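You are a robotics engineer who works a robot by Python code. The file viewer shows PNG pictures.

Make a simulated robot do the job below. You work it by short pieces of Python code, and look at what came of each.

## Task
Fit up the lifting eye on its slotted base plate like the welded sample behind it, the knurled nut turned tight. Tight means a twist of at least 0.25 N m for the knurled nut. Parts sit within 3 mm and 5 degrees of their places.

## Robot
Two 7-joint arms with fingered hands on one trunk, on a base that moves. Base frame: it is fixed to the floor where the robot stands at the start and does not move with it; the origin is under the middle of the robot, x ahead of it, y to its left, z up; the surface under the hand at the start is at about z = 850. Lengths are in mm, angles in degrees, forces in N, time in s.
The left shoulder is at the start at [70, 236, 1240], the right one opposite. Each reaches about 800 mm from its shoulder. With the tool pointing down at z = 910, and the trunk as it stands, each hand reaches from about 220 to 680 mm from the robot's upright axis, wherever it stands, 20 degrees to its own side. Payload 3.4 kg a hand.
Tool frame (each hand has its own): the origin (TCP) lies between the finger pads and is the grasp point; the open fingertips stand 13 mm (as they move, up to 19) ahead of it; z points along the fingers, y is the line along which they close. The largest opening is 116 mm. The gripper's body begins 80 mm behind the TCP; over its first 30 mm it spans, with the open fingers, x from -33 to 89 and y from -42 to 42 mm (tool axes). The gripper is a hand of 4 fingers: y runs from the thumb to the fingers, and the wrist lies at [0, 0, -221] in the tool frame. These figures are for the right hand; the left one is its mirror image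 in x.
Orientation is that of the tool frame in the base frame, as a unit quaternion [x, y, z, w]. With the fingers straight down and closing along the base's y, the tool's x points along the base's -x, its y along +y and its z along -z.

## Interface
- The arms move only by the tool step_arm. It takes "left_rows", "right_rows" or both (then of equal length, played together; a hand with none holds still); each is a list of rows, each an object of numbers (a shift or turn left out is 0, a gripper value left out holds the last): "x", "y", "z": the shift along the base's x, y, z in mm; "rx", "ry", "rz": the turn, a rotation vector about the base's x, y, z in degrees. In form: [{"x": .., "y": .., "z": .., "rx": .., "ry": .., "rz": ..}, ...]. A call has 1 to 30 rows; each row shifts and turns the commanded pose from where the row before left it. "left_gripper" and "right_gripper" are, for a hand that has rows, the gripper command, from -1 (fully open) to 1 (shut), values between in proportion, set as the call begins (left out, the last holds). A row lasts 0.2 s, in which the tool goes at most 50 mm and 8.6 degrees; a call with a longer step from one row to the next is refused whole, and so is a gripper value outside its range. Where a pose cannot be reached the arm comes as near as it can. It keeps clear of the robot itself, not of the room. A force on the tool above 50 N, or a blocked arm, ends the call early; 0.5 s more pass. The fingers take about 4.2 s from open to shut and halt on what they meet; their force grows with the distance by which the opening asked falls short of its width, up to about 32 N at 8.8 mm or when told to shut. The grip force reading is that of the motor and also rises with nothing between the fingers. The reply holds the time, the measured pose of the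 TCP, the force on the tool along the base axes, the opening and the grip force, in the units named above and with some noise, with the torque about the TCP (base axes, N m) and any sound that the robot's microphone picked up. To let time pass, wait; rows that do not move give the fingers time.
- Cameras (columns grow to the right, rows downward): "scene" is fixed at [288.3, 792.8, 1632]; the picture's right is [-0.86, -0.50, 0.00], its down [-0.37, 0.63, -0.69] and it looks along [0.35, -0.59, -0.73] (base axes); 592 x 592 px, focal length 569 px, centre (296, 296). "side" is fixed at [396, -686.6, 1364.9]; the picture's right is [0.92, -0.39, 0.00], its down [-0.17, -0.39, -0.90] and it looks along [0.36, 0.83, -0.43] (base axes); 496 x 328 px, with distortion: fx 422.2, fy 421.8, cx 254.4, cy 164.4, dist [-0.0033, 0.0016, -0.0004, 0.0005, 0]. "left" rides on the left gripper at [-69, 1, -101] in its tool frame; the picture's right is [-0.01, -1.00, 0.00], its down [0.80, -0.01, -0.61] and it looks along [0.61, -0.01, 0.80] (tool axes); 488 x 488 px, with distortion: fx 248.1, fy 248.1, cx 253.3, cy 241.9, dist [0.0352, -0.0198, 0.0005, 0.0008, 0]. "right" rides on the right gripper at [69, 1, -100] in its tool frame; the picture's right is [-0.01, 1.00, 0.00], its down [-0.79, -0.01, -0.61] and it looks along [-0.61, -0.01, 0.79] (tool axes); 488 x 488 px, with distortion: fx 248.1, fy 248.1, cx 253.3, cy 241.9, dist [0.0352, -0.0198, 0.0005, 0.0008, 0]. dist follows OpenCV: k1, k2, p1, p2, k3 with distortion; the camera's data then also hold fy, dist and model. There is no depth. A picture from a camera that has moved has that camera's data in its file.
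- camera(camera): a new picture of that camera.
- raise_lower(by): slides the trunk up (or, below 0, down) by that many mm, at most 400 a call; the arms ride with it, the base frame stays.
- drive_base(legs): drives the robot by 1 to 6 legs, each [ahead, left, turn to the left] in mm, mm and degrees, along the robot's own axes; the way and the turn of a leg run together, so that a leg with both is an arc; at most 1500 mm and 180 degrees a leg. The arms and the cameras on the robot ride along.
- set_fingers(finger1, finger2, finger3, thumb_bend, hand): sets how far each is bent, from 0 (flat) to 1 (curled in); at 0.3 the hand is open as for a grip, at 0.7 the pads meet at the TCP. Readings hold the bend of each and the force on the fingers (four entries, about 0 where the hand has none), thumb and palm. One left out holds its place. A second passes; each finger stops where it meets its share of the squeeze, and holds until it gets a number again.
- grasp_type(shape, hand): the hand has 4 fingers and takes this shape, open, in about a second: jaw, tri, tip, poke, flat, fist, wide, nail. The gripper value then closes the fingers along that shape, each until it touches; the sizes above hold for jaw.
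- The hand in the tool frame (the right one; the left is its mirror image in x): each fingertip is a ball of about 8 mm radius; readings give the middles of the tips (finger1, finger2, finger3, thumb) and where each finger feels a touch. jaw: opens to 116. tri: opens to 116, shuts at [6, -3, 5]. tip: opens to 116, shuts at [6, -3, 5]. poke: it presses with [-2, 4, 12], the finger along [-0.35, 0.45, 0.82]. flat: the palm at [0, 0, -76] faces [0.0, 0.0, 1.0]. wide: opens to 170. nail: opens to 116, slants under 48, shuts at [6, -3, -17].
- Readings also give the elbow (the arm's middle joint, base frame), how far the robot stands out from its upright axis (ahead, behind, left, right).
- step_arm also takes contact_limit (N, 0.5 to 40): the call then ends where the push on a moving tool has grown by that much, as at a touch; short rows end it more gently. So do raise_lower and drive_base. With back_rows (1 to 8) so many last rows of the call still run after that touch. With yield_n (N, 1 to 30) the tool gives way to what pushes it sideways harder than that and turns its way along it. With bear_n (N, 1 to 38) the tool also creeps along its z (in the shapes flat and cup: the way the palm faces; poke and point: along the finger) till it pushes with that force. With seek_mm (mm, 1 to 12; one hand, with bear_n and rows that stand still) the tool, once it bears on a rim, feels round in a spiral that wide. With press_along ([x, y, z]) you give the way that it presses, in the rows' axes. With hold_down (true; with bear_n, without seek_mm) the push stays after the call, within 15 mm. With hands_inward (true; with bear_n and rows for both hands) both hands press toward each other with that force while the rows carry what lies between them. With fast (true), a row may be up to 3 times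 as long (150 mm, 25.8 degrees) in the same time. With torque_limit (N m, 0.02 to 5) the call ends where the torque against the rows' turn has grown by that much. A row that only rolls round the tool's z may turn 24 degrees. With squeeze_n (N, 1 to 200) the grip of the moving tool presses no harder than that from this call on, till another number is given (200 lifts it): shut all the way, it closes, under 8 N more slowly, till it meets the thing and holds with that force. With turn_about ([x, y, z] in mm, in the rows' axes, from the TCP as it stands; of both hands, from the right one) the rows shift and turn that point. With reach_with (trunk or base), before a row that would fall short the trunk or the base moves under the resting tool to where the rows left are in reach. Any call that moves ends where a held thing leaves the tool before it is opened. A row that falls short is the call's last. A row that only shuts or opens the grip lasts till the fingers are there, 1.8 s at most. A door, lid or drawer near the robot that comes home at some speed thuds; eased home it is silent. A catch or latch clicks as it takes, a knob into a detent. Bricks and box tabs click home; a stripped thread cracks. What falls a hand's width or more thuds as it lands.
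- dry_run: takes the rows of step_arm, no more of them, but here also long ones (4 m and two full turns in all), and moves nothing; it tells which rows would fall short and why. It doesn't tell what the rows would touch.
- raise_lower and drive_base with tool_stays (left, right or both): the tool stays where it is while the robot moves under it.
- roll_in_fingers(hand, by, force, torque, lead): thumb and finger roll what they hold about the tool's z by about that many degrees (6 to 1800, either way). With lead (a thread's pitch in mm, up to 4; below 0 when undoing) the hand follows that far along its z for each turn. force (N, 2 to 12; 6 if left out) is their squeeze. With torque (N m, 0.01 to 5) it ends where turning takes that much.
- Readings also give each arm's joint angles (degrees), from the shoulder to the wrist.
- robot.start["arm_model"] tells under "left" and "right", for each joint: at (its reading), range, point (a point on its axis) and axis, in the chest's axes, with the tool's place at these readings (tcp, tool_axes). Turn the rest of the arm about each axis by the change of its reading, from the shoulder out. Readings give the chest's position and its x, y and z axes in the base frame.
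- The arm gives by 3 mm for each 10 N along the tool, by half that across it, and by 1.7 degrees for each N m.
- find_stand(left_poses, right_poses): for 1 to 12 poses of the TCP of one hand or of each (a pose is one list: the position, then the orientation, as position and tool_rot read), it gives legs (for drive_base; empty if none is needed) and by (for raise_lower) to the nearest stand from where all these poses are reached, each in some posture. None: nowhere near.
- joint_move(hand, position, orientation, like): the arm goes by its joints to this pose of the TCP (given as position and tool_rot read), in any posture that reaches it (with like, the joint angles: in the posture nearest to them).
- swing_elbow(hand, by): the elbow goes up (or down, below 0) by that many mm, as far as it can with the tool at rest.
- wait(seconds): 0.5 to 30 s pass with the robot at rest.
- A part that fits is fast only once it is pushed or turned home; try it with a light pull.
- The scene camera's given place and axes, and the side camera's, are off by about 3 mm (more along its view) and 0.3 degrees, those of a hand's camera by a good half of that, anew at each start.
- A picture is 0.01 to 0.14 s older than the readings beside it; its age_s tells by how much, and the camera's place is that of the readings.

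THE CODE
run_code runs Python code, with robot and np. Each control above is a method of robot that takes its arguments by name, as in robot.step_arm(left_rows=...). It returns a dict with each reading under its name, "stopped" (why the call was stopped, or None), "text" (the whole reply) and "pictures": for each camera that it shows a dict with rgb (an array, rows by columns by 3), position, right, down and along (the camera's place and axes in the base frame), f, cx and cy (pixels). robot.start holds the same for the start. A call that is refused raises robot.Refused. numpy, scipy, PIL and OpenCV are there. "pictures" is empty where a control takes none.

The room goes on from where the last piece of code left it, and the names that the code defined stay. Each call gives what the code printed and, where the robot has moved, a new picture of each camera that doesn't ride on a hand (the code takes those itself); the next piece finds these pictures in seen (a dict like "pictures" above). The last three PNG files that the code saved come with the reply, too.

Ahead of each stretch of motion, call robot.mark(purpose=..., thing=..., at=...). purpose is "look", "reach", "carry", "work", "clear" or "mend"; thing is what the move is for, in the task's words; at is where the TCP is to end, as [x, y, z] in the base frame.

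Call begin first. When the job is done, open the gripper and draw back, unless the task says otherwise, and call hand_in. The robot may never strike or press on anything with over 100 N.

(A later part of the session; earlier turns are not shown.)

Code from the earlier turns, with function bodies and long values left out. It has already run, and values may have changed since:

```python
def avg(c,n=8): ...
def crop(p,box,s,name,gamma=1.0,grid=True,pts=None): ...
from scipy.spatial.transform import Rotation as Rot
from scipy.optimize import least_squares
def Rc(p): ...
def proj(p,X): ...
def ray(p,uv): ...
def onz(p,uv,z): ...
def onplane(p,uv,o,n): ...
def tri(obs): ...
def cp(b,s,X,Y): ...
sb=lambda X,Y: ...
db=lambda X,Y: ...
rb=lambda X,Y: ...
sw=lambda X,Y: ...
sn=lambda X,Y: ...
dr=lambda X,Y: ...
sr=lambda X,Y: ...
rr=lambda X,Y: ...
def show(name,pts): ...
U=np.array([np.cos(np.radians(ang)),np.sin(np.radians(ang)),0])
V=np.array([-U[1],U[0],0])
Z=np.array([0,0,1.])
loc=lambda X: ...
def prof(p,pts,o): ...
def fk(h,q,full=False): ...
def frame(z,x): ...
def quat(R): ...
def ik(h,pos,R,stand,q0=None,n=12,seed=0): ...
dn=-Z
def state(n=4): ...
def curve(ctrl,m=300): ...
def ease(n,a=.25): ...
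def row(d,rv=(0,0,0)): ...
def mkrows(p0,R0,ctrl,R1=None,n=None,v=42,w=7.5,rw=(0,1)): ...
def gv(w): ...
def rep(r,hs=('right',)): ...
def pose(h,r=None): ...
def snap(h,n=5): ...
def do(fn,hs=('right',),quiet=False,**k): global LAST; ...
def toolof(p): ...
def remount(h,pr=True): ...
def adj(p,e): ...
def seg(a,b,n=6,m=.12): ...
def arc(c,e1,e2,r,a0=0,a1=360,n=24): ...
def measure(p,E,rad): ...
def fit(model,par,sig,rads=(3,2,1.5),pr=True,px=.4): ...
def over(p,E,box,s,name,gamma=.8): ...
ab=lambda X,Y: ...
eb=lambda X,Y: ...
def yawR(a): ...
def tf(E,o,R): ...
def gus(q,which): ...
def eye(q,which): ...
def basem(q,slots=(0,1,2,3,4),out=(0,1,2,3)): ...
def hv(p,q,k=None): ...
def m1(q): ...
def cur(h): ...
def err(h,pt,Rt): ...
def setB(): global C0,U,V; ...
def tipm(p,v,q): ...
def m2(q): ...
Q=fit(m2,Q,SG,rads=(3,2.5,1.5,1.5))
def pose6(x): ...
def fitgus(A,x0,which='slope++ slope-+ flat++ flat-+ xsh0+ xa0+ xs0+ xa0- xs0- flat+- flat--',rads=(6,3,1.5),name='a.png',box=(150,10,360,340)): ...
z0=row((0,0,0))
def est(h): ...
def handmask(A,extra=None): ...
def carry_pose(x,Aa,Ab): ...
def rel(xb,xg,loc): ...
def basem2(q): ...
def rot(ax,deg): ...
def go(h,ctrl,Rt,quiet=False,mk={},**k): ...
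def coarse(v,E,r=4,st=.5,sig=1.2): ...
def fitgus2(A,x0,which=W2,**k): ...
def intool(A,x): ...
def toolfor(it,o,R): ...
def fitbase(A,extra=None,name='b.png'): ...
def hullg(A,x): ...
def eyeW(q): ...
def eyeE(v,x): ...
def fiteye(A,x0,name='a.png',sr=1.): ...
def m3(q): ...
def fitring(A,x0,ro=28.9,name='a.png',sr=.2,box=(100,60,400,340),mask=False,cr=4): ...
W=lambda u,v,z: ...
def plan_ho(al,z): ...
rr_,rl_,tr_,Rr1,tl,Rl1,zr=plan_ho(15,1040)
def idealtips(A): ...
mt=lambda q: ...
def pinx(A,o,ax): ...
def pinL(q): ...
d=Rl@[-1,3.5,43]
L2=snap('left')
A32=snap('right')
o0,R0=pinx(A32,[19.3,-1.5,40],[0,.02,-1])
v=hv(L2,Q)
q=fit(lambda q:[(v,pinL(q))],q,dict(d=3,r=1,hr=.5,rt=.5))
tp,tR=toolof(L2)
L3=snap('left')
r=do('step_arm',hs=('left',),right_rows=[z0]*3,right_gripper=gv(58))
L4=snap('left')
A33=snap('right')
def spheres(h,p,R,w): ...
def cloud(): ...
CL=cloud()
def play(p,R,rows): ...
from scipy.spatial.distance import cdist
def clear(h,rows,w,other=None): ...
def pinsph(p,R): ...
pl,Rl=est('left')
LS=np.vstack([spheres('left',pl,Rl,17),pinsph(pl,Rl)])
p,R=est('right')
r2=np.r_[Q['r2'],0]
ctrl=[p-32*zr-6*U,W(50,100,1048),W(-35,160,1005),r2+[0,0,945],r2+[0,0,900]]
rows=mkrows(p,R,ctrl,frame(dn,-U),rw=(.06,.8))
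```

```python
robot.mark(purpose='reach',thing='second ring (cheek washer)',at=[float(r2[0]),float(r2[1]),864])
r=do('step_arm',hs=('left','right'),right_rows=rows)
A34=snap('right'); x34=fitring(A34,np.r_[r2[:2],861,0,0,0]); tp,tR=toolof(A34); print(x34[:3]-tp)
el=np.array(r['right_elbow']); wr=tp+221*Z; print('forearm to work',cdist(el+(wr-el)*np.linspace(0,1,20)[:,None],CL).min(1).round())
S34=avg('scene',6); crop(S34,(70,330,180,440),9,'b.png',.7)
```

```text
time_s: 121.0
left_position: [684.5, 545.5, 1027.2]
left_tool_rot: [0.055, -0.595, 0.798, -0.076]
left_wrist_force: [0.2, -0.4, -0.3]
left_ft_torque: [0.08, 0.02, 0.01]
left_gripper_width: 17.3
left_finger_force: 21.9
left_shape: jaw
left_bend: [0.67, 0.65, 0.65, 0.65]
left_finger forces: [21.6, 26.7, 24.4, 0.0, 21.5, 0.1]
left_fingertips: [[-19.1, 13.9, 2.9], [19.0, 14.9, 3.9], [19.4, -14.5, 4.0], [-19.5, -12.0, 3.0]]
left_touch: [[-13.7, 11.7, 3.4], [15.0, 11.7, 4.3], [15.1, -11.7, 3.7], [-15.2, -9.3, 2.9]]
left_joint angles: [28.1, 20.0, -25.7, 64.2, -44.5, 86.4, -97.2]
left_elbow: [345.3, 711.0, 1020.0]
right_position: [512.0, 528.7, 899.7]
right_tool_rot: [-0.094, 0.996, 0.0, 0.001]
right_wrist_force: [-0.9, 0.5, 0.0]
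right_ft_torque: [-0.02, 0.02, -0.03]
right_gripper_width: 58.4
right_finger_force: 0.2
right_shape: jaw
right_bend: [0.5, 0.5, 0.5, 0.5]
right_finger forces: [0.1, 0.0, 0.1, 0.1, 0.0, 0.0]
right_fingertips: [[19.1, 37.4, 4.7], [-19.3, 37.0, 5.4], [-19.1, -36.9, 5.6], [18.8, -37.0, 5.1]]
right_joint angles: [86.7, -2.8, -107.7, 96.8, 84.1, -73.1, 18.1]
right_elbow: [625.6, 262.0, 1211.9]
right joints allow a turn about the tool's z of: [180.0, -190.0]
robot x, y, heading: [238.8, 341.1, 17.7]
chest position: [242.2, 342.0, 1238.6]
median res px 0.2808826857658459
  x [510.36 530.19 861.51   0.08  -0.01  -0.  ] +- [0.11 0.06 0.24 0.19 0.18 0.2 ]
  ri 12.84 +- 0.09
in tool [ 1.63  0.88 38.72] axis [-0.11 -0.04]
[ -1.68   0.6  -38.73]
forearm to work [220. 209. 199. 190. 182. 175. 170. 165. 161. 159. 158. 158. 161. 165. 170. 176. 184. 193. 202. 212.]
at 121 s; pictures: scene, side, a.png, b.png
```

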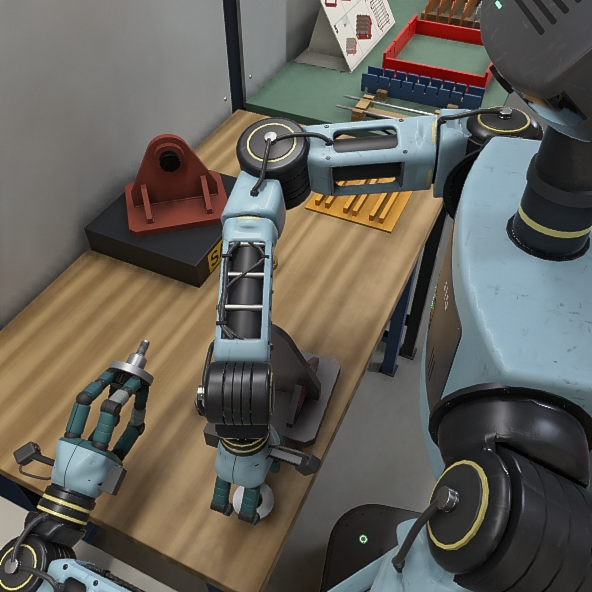

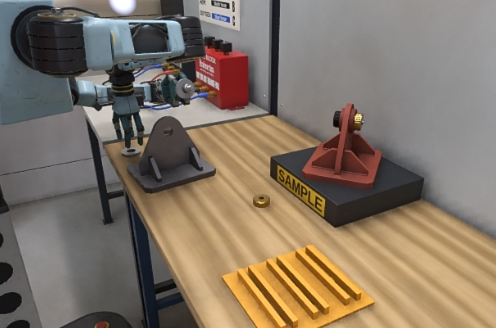

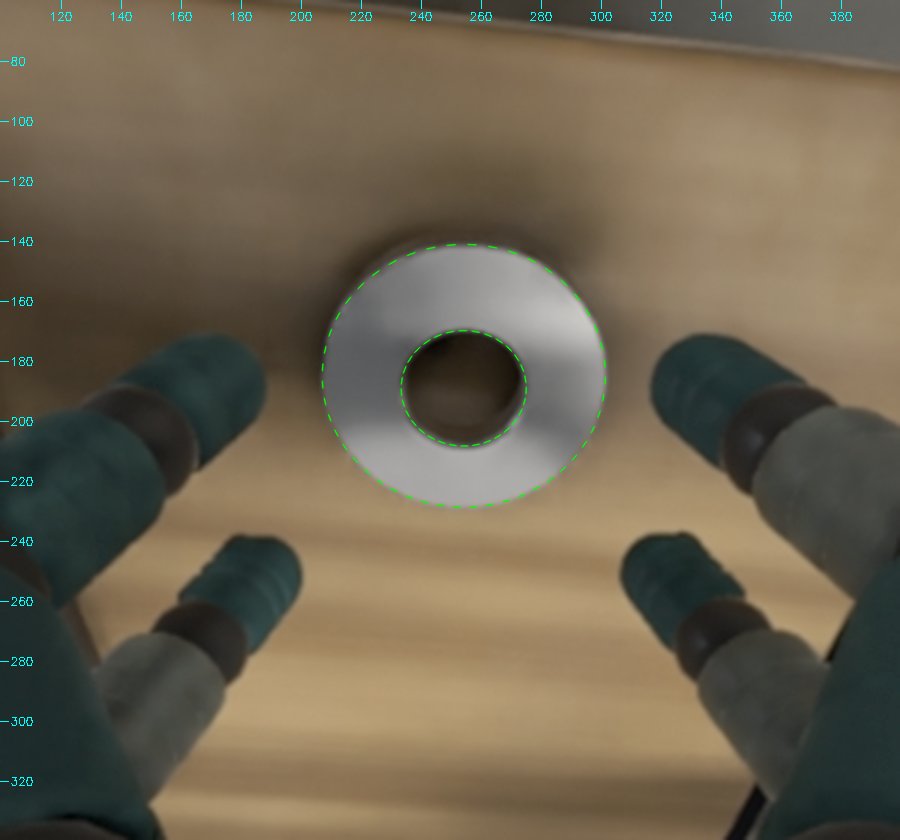

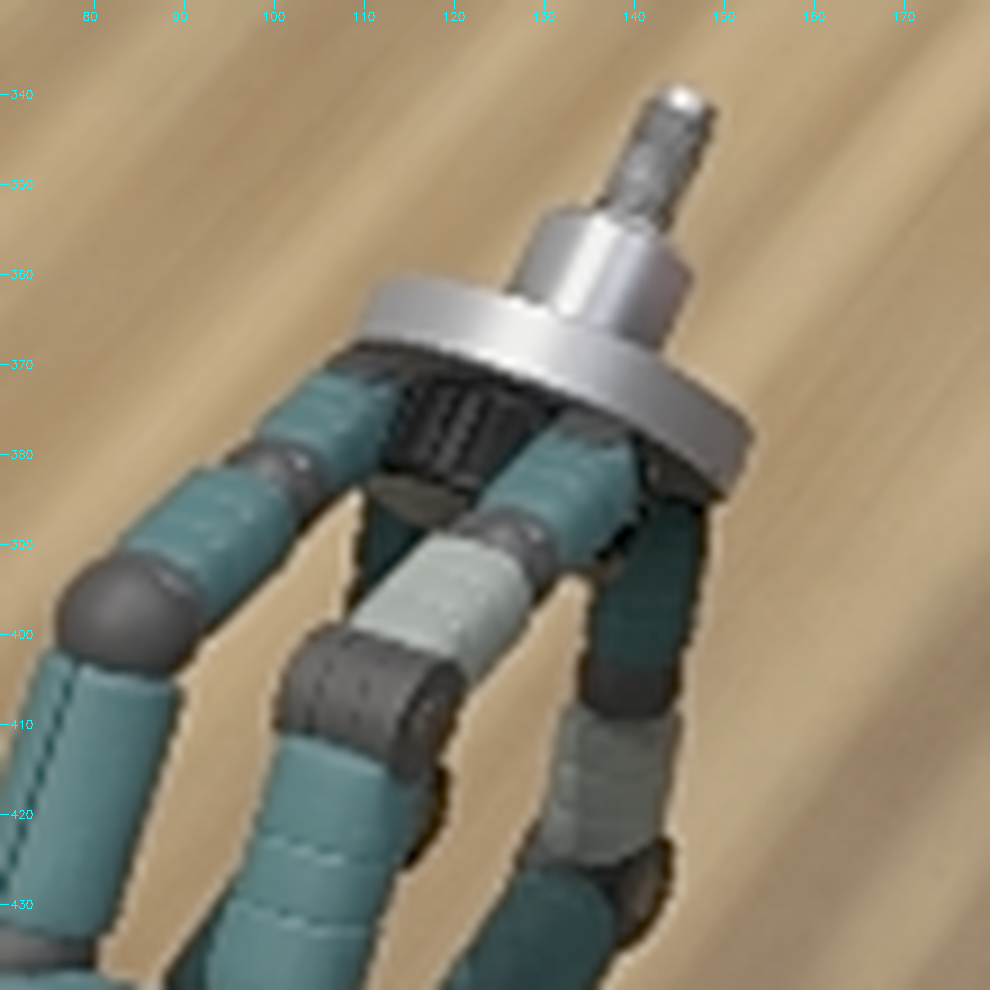

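```python
r=do('step_arm',right_rows=[row(-1.2*U+.5*V-8*Z),row((0,0,-13)),row((0,0,-9)),row((0,0,-2.5))],quiet=True); print(r['right_position'],r['right_wrist_force'],r['right_finger forces'])
r=do('step_arm',right_rows=[row((0,0,-1.5))]*6,contact_limit=3,quiet=True); print(r['right_position'],r['stopped'])
assert r['right_position'][2]<867
r=do('step_arm',right_rows=[z0]*6,right_gripper=1,squeeze_n=16,bear_n=2)
assert r['right_gripper_width']>30
A35=snap('right'); x35=fitring(A35,x34,mask=True,sr=1)
H=W(0,0,973.6)
pl,Rl=est('left'); LS=np.vstack([spheres('left',pl,Rl,17),pinsph(pl,Rl)])
p,R=est('right')
for xa in [-U,Z-U,Z]:
    Rh=frame(V,xa); ctrl=[p+[0,0,50],W(-25,110,1030),W(-5,0,1075),W(0,-115,1050),H-115*V]
    rows=mkrows(p,R,ctrl,Rh,rw=(.25,1),n=28); print(robot.dry_run(right_rows=rows)['text'])
clear('right',rows,40,LS)
```

```text
[510.6, 527.5, 866.0] [-0.2, 0.5, -0.9] [0.0, 0.1, 0.1, 0.1, 0.1, 0.1]
[511.1, 528.9, 863.8] stopped in row 5 (right hand): the force on the tool changed by as much as was asked; the commanded pose now lies on the row's line, as far along as the tool got
time_s: 127.0
right_position: [509.9, 530.3, 863.8]
right_tool_rot: [-0.094, 0.996, 0.001, 0.001]
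right_wrist_force: [1.5, 1.4, 1.9]
right_mean force: [0.49, 1.17, 2.28]
right_ft_torque: [0.08, -0.05, 0.0]
right_gripper_width: 40.9
right_finger_force: 15.7
right_shape: jaw
right_bend: [0.56, 0.56, 0.56, 0.56]
right_finger forces: [16.3, 14.9, 16.3, 0.1, 12.6, 0.0]
right_fingertips: [[19.0, 28.5, 3.6], [-19.2, 29.5, 4.5], [-19.4, -28.1, 3.9], [19.2, -25.8, 4.1]]
right_touch: [[17.0, 23.7, 4.7], [-15.8, 25.0, 4.7], [-16.9, -23.5, 5.5], [15.3, -21.6, 4.0]]
right_joint angles: [83.5, -4.6, -111.8, 93.5, 81.4, -69.2, 18.1]
right_elbow: [617.8, 267.2, 1198.6]
right joints allow a turn about the tool's z of: [180.0, -190.0]
robot x, y, heading: [238.8, 341.1, 17.7]
chest position: [242.2, 342.2, 1238.4]
median res px 0.1264096014342666
  x [507.09 530.4  861.65  -0.48  -0.25   0.  ] +- [0.17 0.07 0.28 0.37 0.31 1.  ]
  ri 12.37 +- 0.05
in tool [0.66 0.79 1.25] axis [0.04 0.65]
right hand would fall short: row 24, 25, 26, 27 (row 24: joint 3, 5 at its end (1 is at the shoulder); short by 15.0 mm and 4.0 degrees; another posture of the arm reaches the last pose; with reach_with the robot looks for a place from which the rows are in reach)
right fingertips at the last pose, as now bent (base frame): [[595.0, 243.0, 1001.0], [632.0, 250.0, 1002.0], [632.0, 250.0, 945.0], [595.0, 243.0, 947.0]]
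every row is in reach
right fingertips at the last pose, as now bent (base frame): [[620.0, 248.0, 1006.0], [647.0, 253.0, 980.0], [607.0, 246.0, 940.0], [582.0, 241.0, 968.0]]
every row is in reach
right fingertips at the last pose, as now bent (base frame): [[641.0, 252.0, 992.0], [642.0, 252.0, 954.0], [586.0, 242.0, 954.0], [588.0, 242.0, 992.0]]
right work [52 54 58 63 69 74 81 88 75 59 44 33 26 21 17 19 27 41 48 60 73 83 89 91 92 87 84 83] 
 bench [  0   5  13  24  39  55  75  94 112 127 140 152 161 169 175 179 181 181 178 172 159 132 108  87  72  60  52  50] 
 other [ 74  73  72  72  74  77  73  72  73  76  83  78  81  89  95 107 124 143 163 182 199 210 217 223 226 229 231 231]
at 127 s; pictures: scene, side, a.png
```

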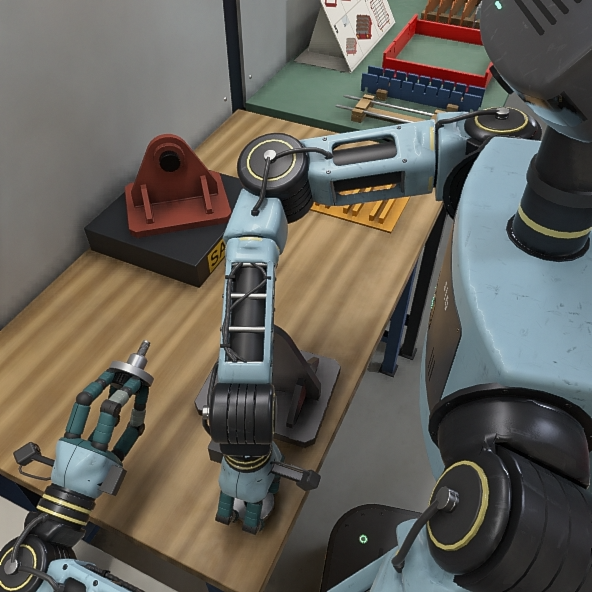

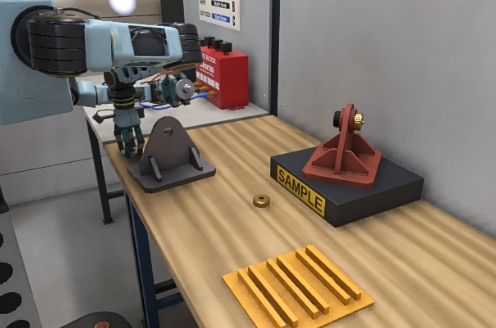

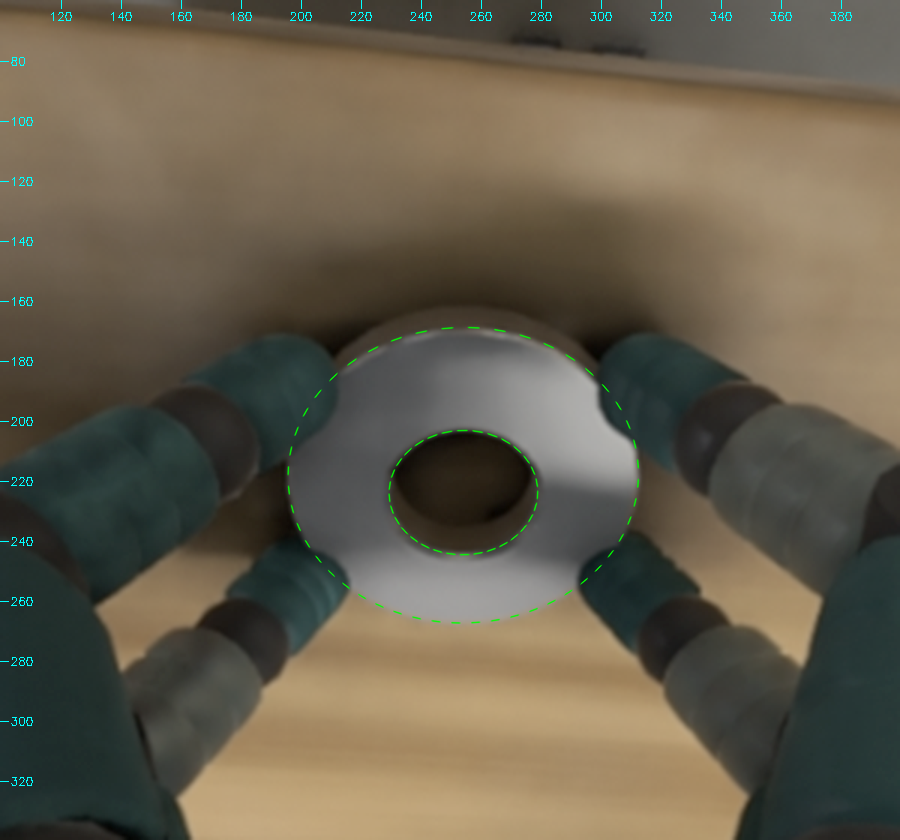

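```python
ST=(241,341.5,17.7,1240)
def family(h,pos,R,q0,q5s):
    x,y,hd,zc=ST; Rz=yawR(hd); p=Rz.T@(np.array(pos)-[x,y,zc]); Rl=Rz.T@R; q=np.array(q0,float)
    for q5 in q5s:
        def f(q):
            a,b,_=fk(h,q); return np.r_[a-p,200*Rot.from_matrix(b@Rl.T).as_rotvec(),q[4]-q5]
        s=least_squares(f,q); q=s.x; print(round(s.cost,1),q.round(0),(Rz@fk(h,q)[2][3]+[x,y,zc]).round(0))
for vv in(115,60,20):
    print(vv); family('right',H-vv*V,frame(V,Z),[37,75,-84,111,184,-49,-50],[190,175,160,150,140,125,110])
for vv in(110,30):
    print('left',vv); family('left',H+vv*V,frame(-V,-U),[28,20,-25,64,-45,86,-97],[-60,-45,-30,-15,0])
```

```text
115
0.0 [  70.   83. -122.  105.  190.  -65.  -55.] [ 507. -106. 1206.]
0.0 [-12.  79. -32. 105. 175. -65. -42.] [ 468. -115. 1169.]
0.0 [-27.  67.  -9. 105. 160. -67. -30.] [ 431. -111. 1128.]
0.0 [-29.  58.  -1. 105. 150. -71. -22.] [ 407. -100. 1099.]
0.0 [-28.  49.   5. 105. 140. -76. -15.] [ 385.  -80. 1068.]
0.0 [-24.  32.  14. 105. 125. -87.  -4.] [ 358.  -30. 1020.]
0.0 [ -17.   14.   25.  105.  110. -103.    4.] [350.  47. 981.]
60
0.0 [  56.   79. -105.  109.  190.  -55.  -55.] [ 517.  -96. 1187.]
0.0 [  6.  76. -50. 109. 175. -55. -43.] [ 483. -105. 1154.]
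0.0 [-15.  67. -23. 109. 160. -57. -31.] [ 448. -102. 1119.]
0.0 [-21.  59. -13. 109. 150. -60. -23.] [ 424.  -93. 1093.]
0.0 [-23.  51.  -6. 109. 140. -65. -15.] [ 400.  -77. 1066.]
0.0 [-24.  35.   4. 109. 125. -75.  -5.] [ 366.  -35. 1024.]
0.0 [-20.  16.  14. 109. 110. -91.   3.] [343.  36. 986.]
20
0.0 [ 50.  74. -99. 112. 190. -48. -55.] [ 527.  -86. 1171.]
0.0 [ 16.  72. -60. 112. 175. -48. -43.] [ 496.  -93. 1141.]
0.0 [ -5.  65. -35. 112. 160. -50. -31.] [ 464.  -92. 1109.]
0.0 [-12.  59. -24. 112. 150. -53. -23.] [ 441.  -85. 1087.]
0.0 [-17.  52. -15. 112. 140. -57. -16.] [ 417.  -72. 1063.]
0.0 [-21.  37.  -4. 112. 125. -67.  -6.] [ 380.  -37. 1025.]
0.0 [-20.  20.   6. 112. 110. -81.   2.] [347.  26. 989.]
left 110
0.0 [  3.  32. -26. 101. -60.  69. -91.] [ 229.  723. 1003.]
0.0 [ 12.  43. -42. 101. -45.  59. -99.] [ 245.  769. 1037.]
0.0 [  25.   50.  -59.  101.  -30.   53. -109.] [ 266.  799. 1071.]
0.0 [  40.   54.  -78.  101.  -15.   49. -120.] [ 289.  817. 1103.]
0.0 [  55.   54.  -98.  101.    0.   48. -131.] [ 314.  825. 1134.]
left 30
0.0 [ 11.  30. -43. 101. -60.  54. -91.] [ 264.  719. 1003.]
0.0 [ 22.  37. -57. 101. -45.  46. -99.] [ 286.  755. 1031.]
0.0 [  33.   41.  -71.  101.  -30.   41. -109.] [ 308.  776. 1058.]
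0.0 [  43.   43.  -84.  101.  -15.   38. -120.] [ 329.  789. 1084.]
0.0 [  53.   43.  -96.  101.    0.   37. -131.] [ 350.  796. 1108.]
at 127 s; pictures: none, as the robot has not moved
```

```python
p,R=est('right'); pl,Rl=est('left'); Rh=frame(V,Z); Rlh=frame(-V,-U)
ctrl=[p+[0,0,50],W(-15,135,1025),W(15,10,1095),W(10,-115,1050),H-120*V]
rr_=mkrows(p,R,ctrl,Rh,rw=(.2,.92),n=30)
rl_=[z0]*16+mkrows(pl,Rl,[H+120*V],Rlh,n=14)
d=robot.dry_run(right_rows=rr_,left_rows=rl_); print(d['text'])
clear('right',rr_,40,[np.vstack([spheres('left',a,b,17),pinsph(a,b)]) for a,b in play(pl,Rl,rl_)]); clear('left',rl_,17)
```

```text
every row is in reach
left fingertips at the last pose, as now bent (base frame): [[588.0, 474.0, 960.0], [551.0, 467.0, 958.0], [551.0, 468.0, 989.0], [588.0, 474.0, 987.0]]
right fingertips at the last pose, as now bent (base frame): [[642.0, 247.0, 992.0], [643.0, 247.0, 954.0], [587.0, 237.0, 954.0], [589.0, 237.0, 992.0]]
right work [52 54 58 63 69 76 83 93 87 73 59 47 37 33 31 30 31 34 41 52 63 71 81 89 95 98 94 89 87 86] 
 bench [  0   5  12  22  36  52  70  90 107 123 137 150 161 171 180 188 193 195 194 190 179 157 132 108  86  73  63  55  51  50] 
 other [ 74  73  72  71  72  75  72  68  62  61  70  64  63  71  76  85  97 110 121 131 143 154 163 167 169 168 166 165 164 164]
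left work [138 138 138 138 138 138 138 138 138 138 138 138 138 138 138 138 137 134 131 126 120 115 110 105 100  95  89  86  83  82] 
 bench [39 39 39 39 39 39 39 39 39 39 39 39 39 39 39 39 39 40 40 41 42 43 44 45 46 47 48 49 49 50] 
 other [999 999 999 999 999 999 999 999 999 999 999 999 999 999 999 999 999 999 999 999 999 999 999 999 999 999 999 999 999 999]
at 127 s; pictures: scene, side
```

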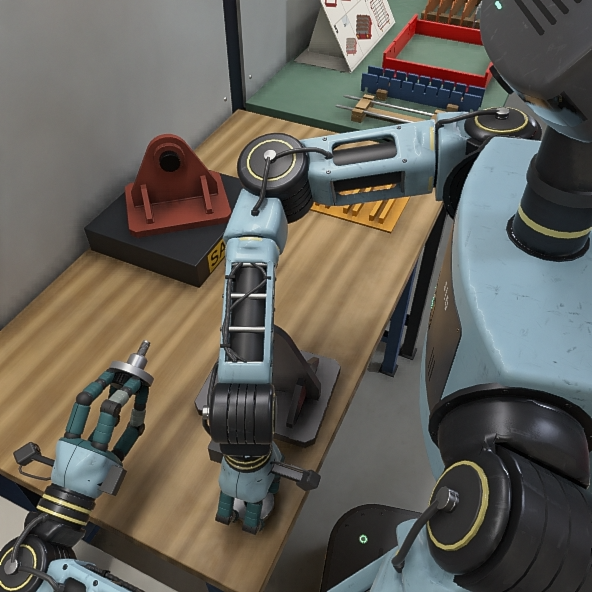

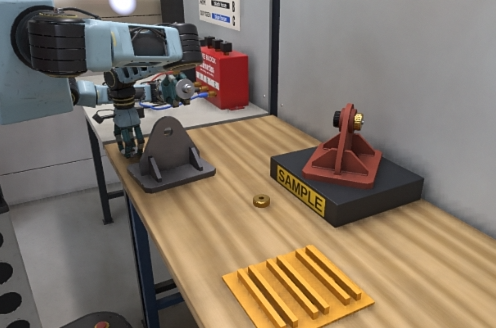

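```python
robot.mark(purpose='carry',thing='second ring and the pin, to the two sides of the eye',at=(H-120*V).tolist())
r=do('step_arm',hs=('left','right'),right_rows=rr_,left_rows=rl_)
A36=snap('right'); L5=snap('left'); S36=avg('scene',8); D36=avg('side',6); remount('left',False); remount('right',False)
for h,t_,R_ in[('right',H-120*V,Rh),('left',H+120*V,Rlh)]:
    a,b=est(h); print(h,(a-t_)@np.array([U,V,Z]).T,Rot.from_matrix(b@R_.T).as_rotvec(degrees=True))
crop(A36,(100,0,400,300),3,'a.png',.7); crop(L5,(100,0,400,300),3,'b.png',.7); crop(S36,(205,290,325,440),7,'c.png',.6)
```

```text
time_s: 135.2
left_position: [568.9, 475.2, 973.9]
left_tool_rot: [-0.067, 0.704, -0.704, 0.066]
left_wrist_force: [-0.5, -0.1, 0.6]
left_ft_torque: [0.05, 0.0, 0.01]
left_gripper_width: 17.0
left_finger_force: 15.5
left_shape: jaw
left_bend: [0.66, 0.65, 0.65, 0.66]
left_finger forces: [17.0, 20.8, 20.1, 0.0, 16.2, 0.0]
left_fingertips: [[-18.8, 14.4, 3.9], [18.6, 15.1, 2.9], [18.2, -15.0, 3.9], [-18.8, -13.8, 4.4]]
left_touch: [[-13.1, 11.7, 3.9], [15.0, 13.7, 2.1], [16.0, -12.0, 2.3], [-15.1, -10.3, 3.9]]
left_joint angles: [3.9, 35.5, -28.1, 102.3, -56.4, 67.2, -92.2]
left_elbow: [226.3, 738.1, 1011.9]
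right_position: [615.1, 238.2, 973.0]
right_tool_rot: [-0.448, -0.545, -0.452, 0.546]
right_wrist_force: [-0.4, 0.6, -0.7]
right_ft_torque: [0.0, -0.01, 0.0]
right_gripper_width: 40.5
right_finger_force: 15.6
right_shape: jaw
right_bend: [0.56, 0.56, 0.56, 0.57]
right_finger forces: [14.8, 14.4, 16.9, 0.1, 12.6, 0.1]
right_fingertips: [[19.0, 28.5, 3.6], [-18.9, 28.3, 3.7], [-19.4, -28.1, 3.9], [19.2, -25.8, 4.1]]
right_touch: [[16.7, 22.5, 3.8], [-15.1, 24.5, 4.2], [-17.1, -23.3, 4.0], [16.5, -22.2, 4.1]]
right_joint angles: [-26.5, 38.4, 12.3, 104.1, 131.2, -83.8, -8.2]
right_elbow: [367.7, -49.5, 1038.5]
left joints allow a turn about the tool's z of: [90.0, -330.0]
right joints allow a turn about the tool's z of: [200.0, -180.0]
robot x, y, heading: [238.8, 341.1, 17.7]
chest position: [240.4, 340.9, 1237.4]
right [ 0.43 -0.9  -0.71] [ 0.27 -0.14  0.22]
left [-0.67 -0.51  0.31] [0.07 0.11 0.05]
at 135 s; pictures: scene, side, a.png, b.png, c.png
```

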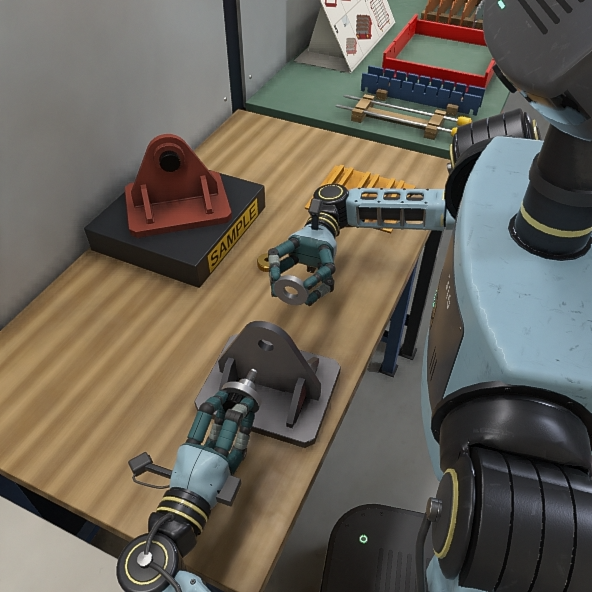

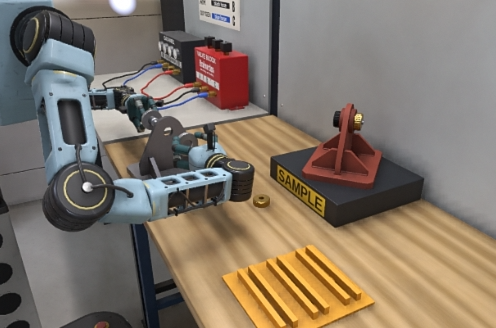

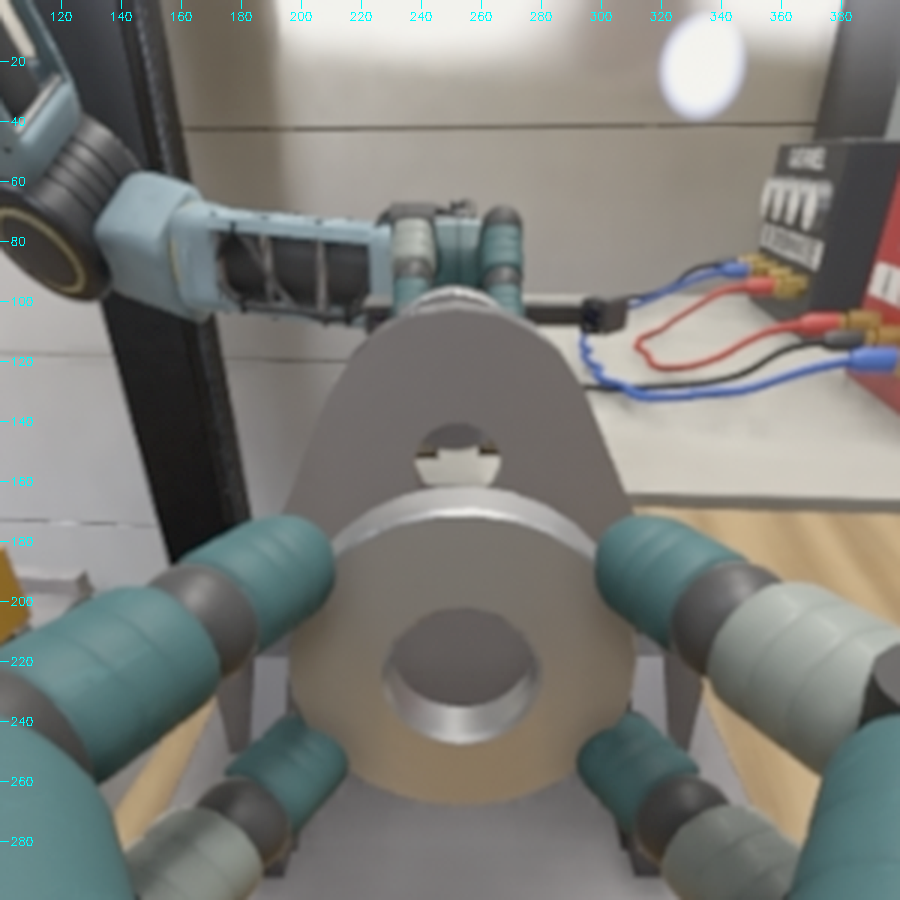

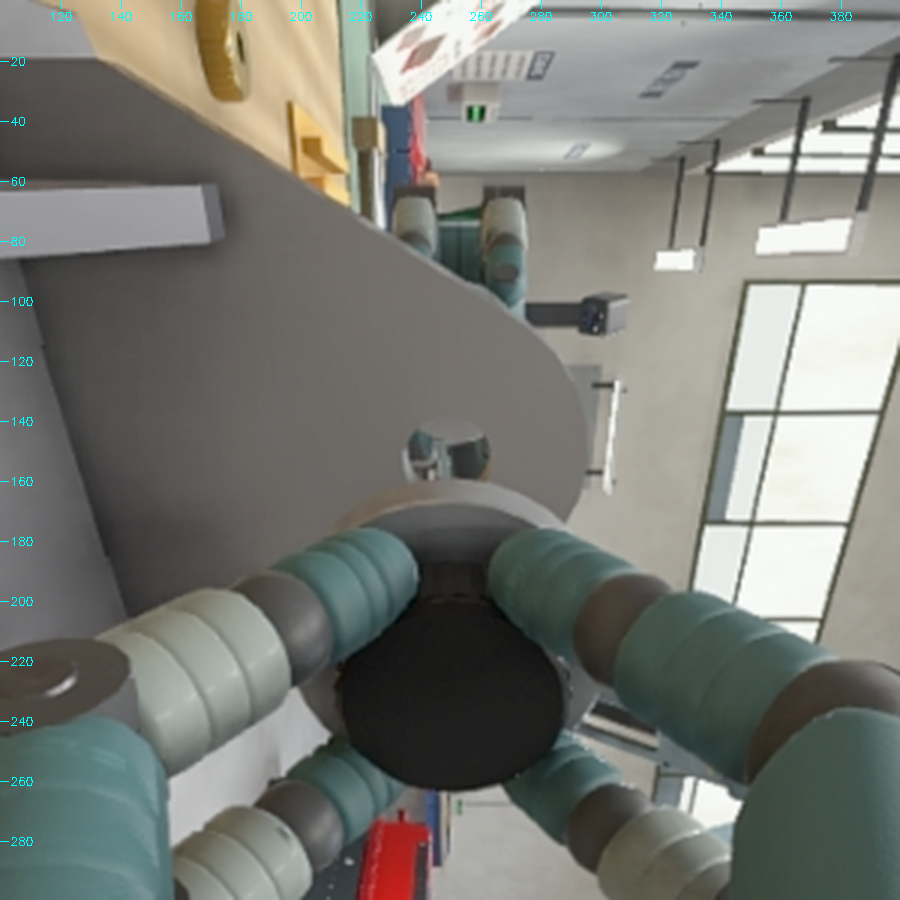

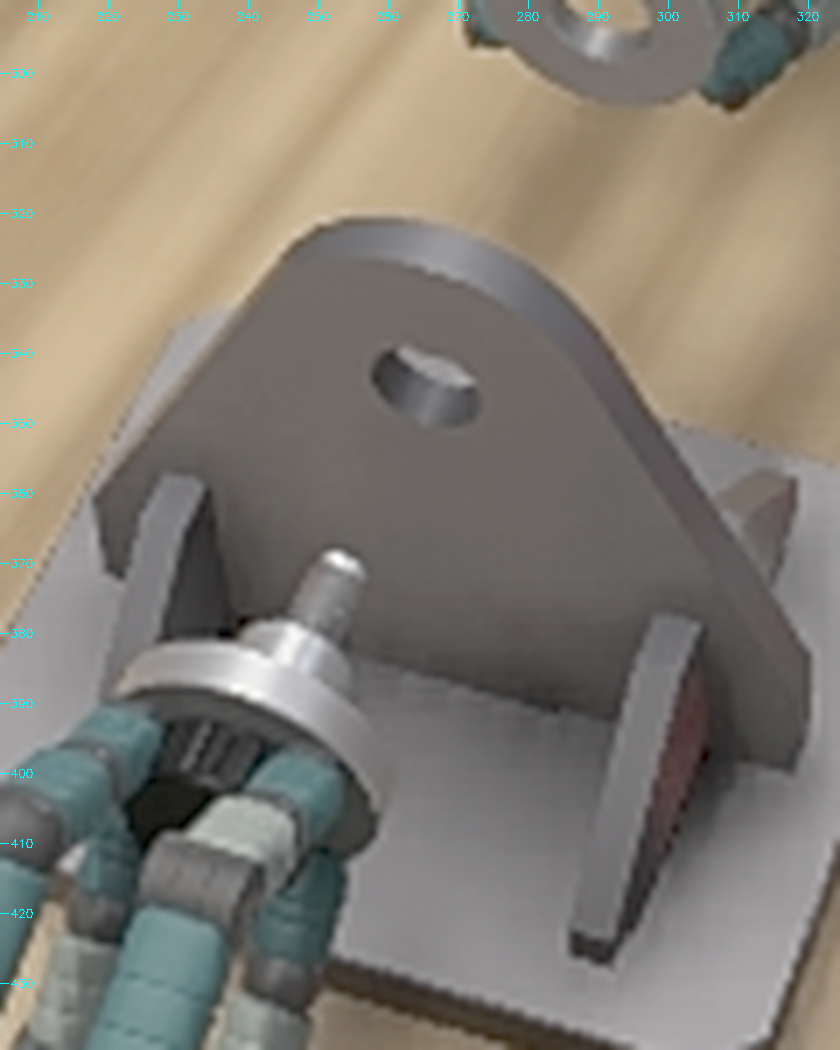

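```python
UVZ=np.array([U,V,Z])
def eyeF(x,w): return tf(eye(Q,w),*pose6(x))
xe0=np.r_[H,0,0,100.75]
def fe(A,w,name,box,cam=None,extra=None):
    if cam is None:
        handmask(A,extra); v=hv(A,Q)
    else: v=cam
    x0=xe0.copy(); x0[:3]+=coarse(v,eyeF(x0,w)); x=fit(lambda q:[(v,eyeF(q['x'],w))],dict(x=x0),dict(x=[3,3,3,.6,.6,.3]),rads=(2.5,1.5))['x']; over(v,eyeF(x,w),box,3,name,.7); A.pop('mask',None); return x
# eye local +x = +V face, local +y = -U
xeL=fe(L5,[('slope',1,-1),('top',1,60,145),('hole',1,75,285),('end',1,-1)],'a.png',(100,0,400,300),extra=[(205,180),(228,164),(248,159),(270,163),(292,178),(292,270),(205,270)])
xeR=fe(A36,[('slope',-1,-1),('slope',-1,1),('top',-1,30,55),('top',-1,125,150),('top',1,65,115),('hole',-1,-15,195)],'b.png',(100,0,400,300),extra=[(205,185),(230,166),(253,161),(277,166),(300,185),(420,185),(420,270),(80,270),(80,185)])
for A,x in[(L5,xeL),(A36,xeR)]: print('hole - tcp',UVZ@(x[:3]-toolof(A)[0]),'normal',np.degrees(UVZ@pose6(x)[1][:,0]))
o0,R0=pinx(L5,[0,.5,-2],[0,0,1]); handmask(L5); v=hv(L5,Q)
q=dict(d=np.zeros(3),r=np.zeros(3),hr=18.7,rt=25.); q['d']+=coarse(v,pinL(q),r=2)
q=fit(lambda q:[(v,pinL(q))],q,dict(d=3,r=2,hr=.2,rt=.3)); over(v,pinL(q),(170,130,340,290),6,'c.png',.6)
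tp,tR=toolof(L5); print('head face in left tool',tR.T@(o0+q['d']-tp),'axis',np.degrees(tR.T@Rot.from_rotvec(q['r'],degrees=True).as_matrix()@R0[:,2]))
```

```text
median res px 0.1490677829155149
  x [592.57 350.95 971.17  -0.93  -0.37 100.72] +- [0.21 0.78 0.15 0.58 0.53 0.3 ]
median res px 0.23187043076783437
  x [590.92 354.44 971.39   0.26  -0.18 100.75] +- [0.2  1.   0.2  0.57 0.52 0.3 ]
hole - tcp [   0.66 -123.89   -2.75] normal [ 0.03 57.29 -0.42]
hole - tcp [ -1.33 119.18  -1.38] normal [ 0.   57.3   0.28]
median res px 0.0
  d [-1.51  0.72  0.05] +- [0.13 0.45 0.32]
  r [1.65 0.27 1.97] +- [0.92 1.99 0.73]
  hr 18.7 +- 0.19
  rt 25.12 +- 0.3
head face in left tool [ 1.34  0.45 -2.99] axis [-1.98  1.66 57.24]
at 135 s; pictures: a.png, b.png, c.png
```

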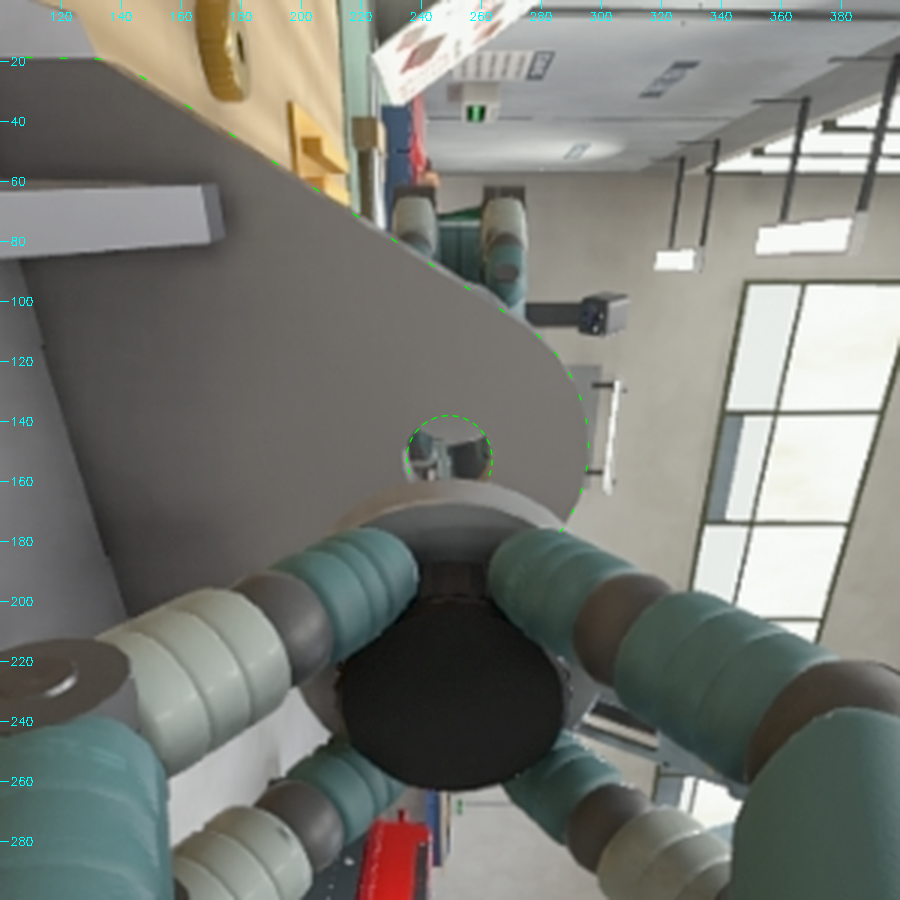

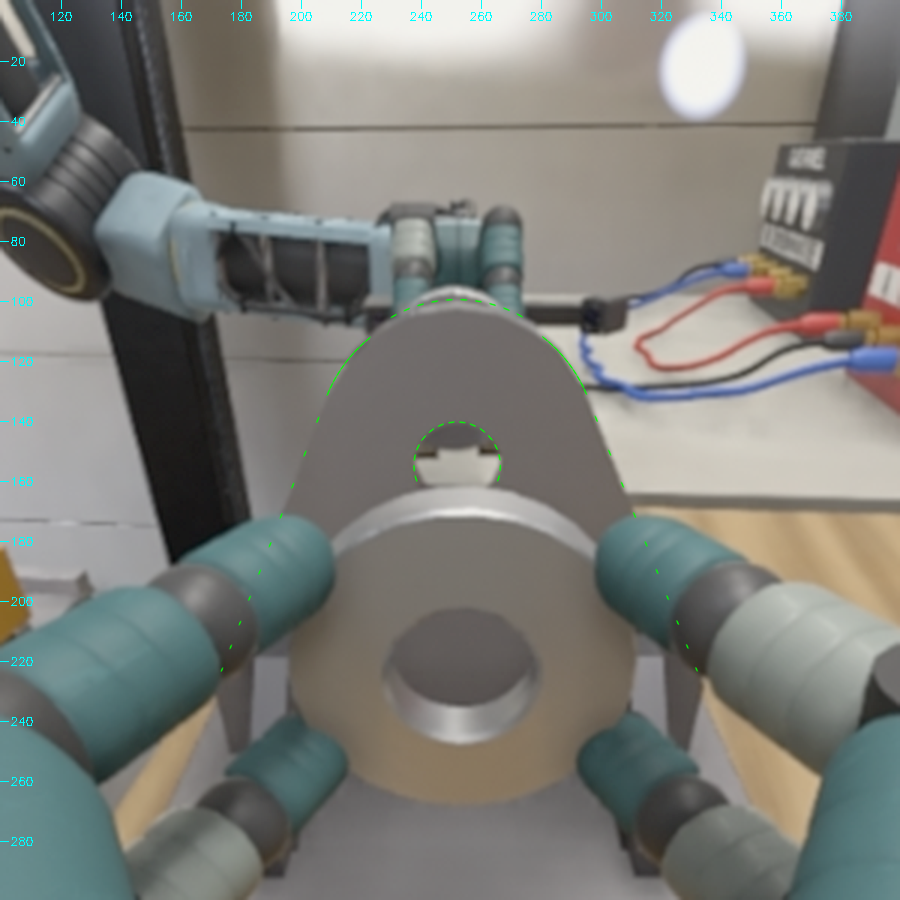

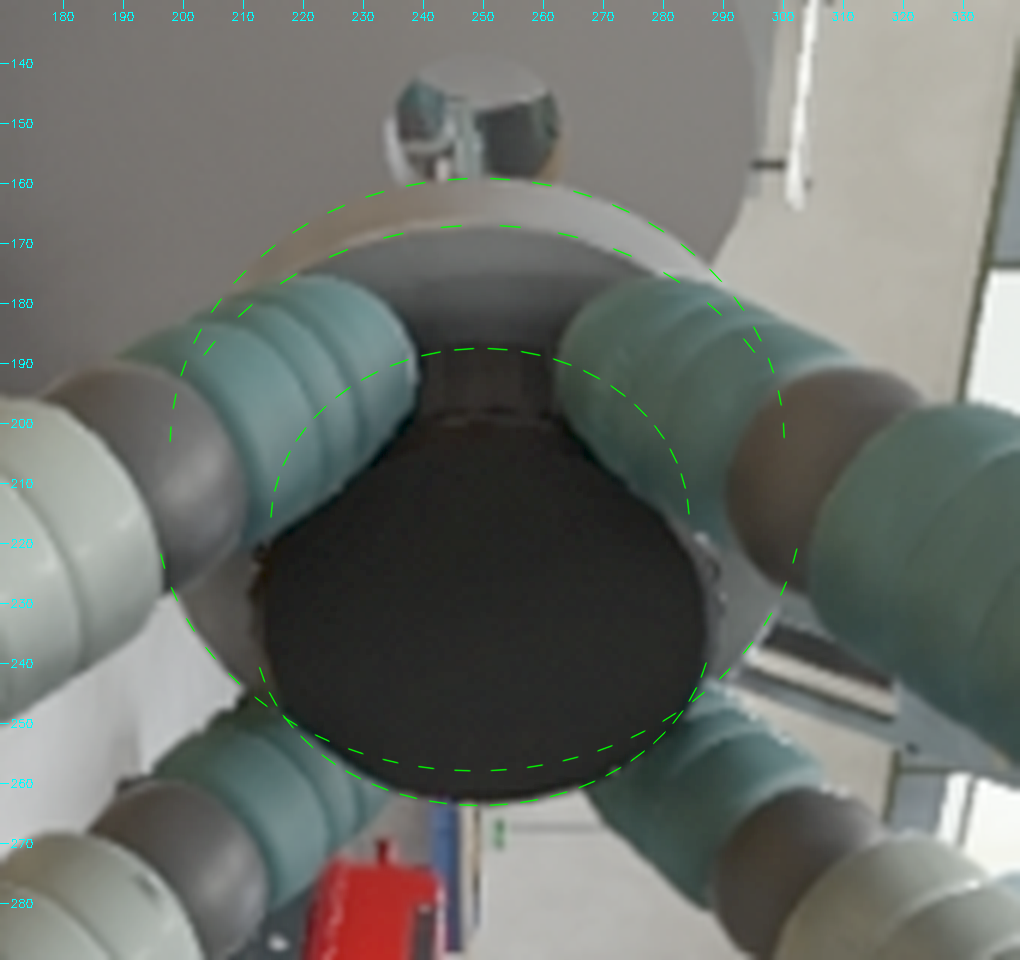

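```python
pl,Rl=est('left'); Rl2=rot(Rl[:,0],1.4)@Rl; print(UVZ@Rl2[:,2])
tg=pl+.6*U-2.2*Z-66*V
robot.mark(purpose='carry',thing="pin with the first ring, through the eye's hole",at=(tg-26*V).tolist())
rows=mkrows(pl,Rl,[pl+.6*U-2.2*Z-25*V,tg],Rl2,n=8,rw=(0,.5))
r=do('step_arm',hs=('left',),left_rows=rows,squeeze_n=22); print(r['right_finger forces'])
A37=snap('right'); S37=avg('scene',8); L6=snap('left')
crop(A37,(215,85,291,175),12,'a.png',.7); crop(S37,(225,305,305,395),11,'b.png',.6)
```

```text
[ 0.   -1.    0.02]
time_s: 137.4
left_position: [581.5, 408.5, 972.1]
left_tool_rot: [0.066, -0.696, 0.712, -0.065]
left_wrist_force: [0.5, -0.1, -0.9]
left_ft_torque: [0.09, 0.02, 0.02]
left_gripper_width: 17.0
left_finger_force: 15.6
left_shape: jaw
left_bend: [0.66, 0.65, 0.65, 0.66]
left_finger forces: [17.1, 20.9, 20.1, 0.1, 16.2, 0.0]
left_fingertips: [[-18.8, 14.4, 3.9], [18.6, 15.1, 2.9], [18.2, -15.0, 3.9], [-18.8, -13.8, 4.4]]
left_touch: [[-13.4, 11.9, 3.6], [14.7, 13.3, 3.0], [16.1, -11.1, 2.5], [-15.3, -9.6, 5.2]]
left_joint angles: [6.4, 27.9, -35.1, 101.4, -62.1, 61.0, -90.6]
left_elbow: [245.8, 708.0, 991.4]
left joints allow a turn about the tool's z of: [80.0, -340.0]
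robot x, y, heading: [238.8, 341.1, 17.7]
chest position: [240.5, 340.5, 1237.4]
[15.3, 14.2, 17.0, 0.1, 12.6, 0.0]
at 137 s; pictures: scene, side, a.png, b.png
```

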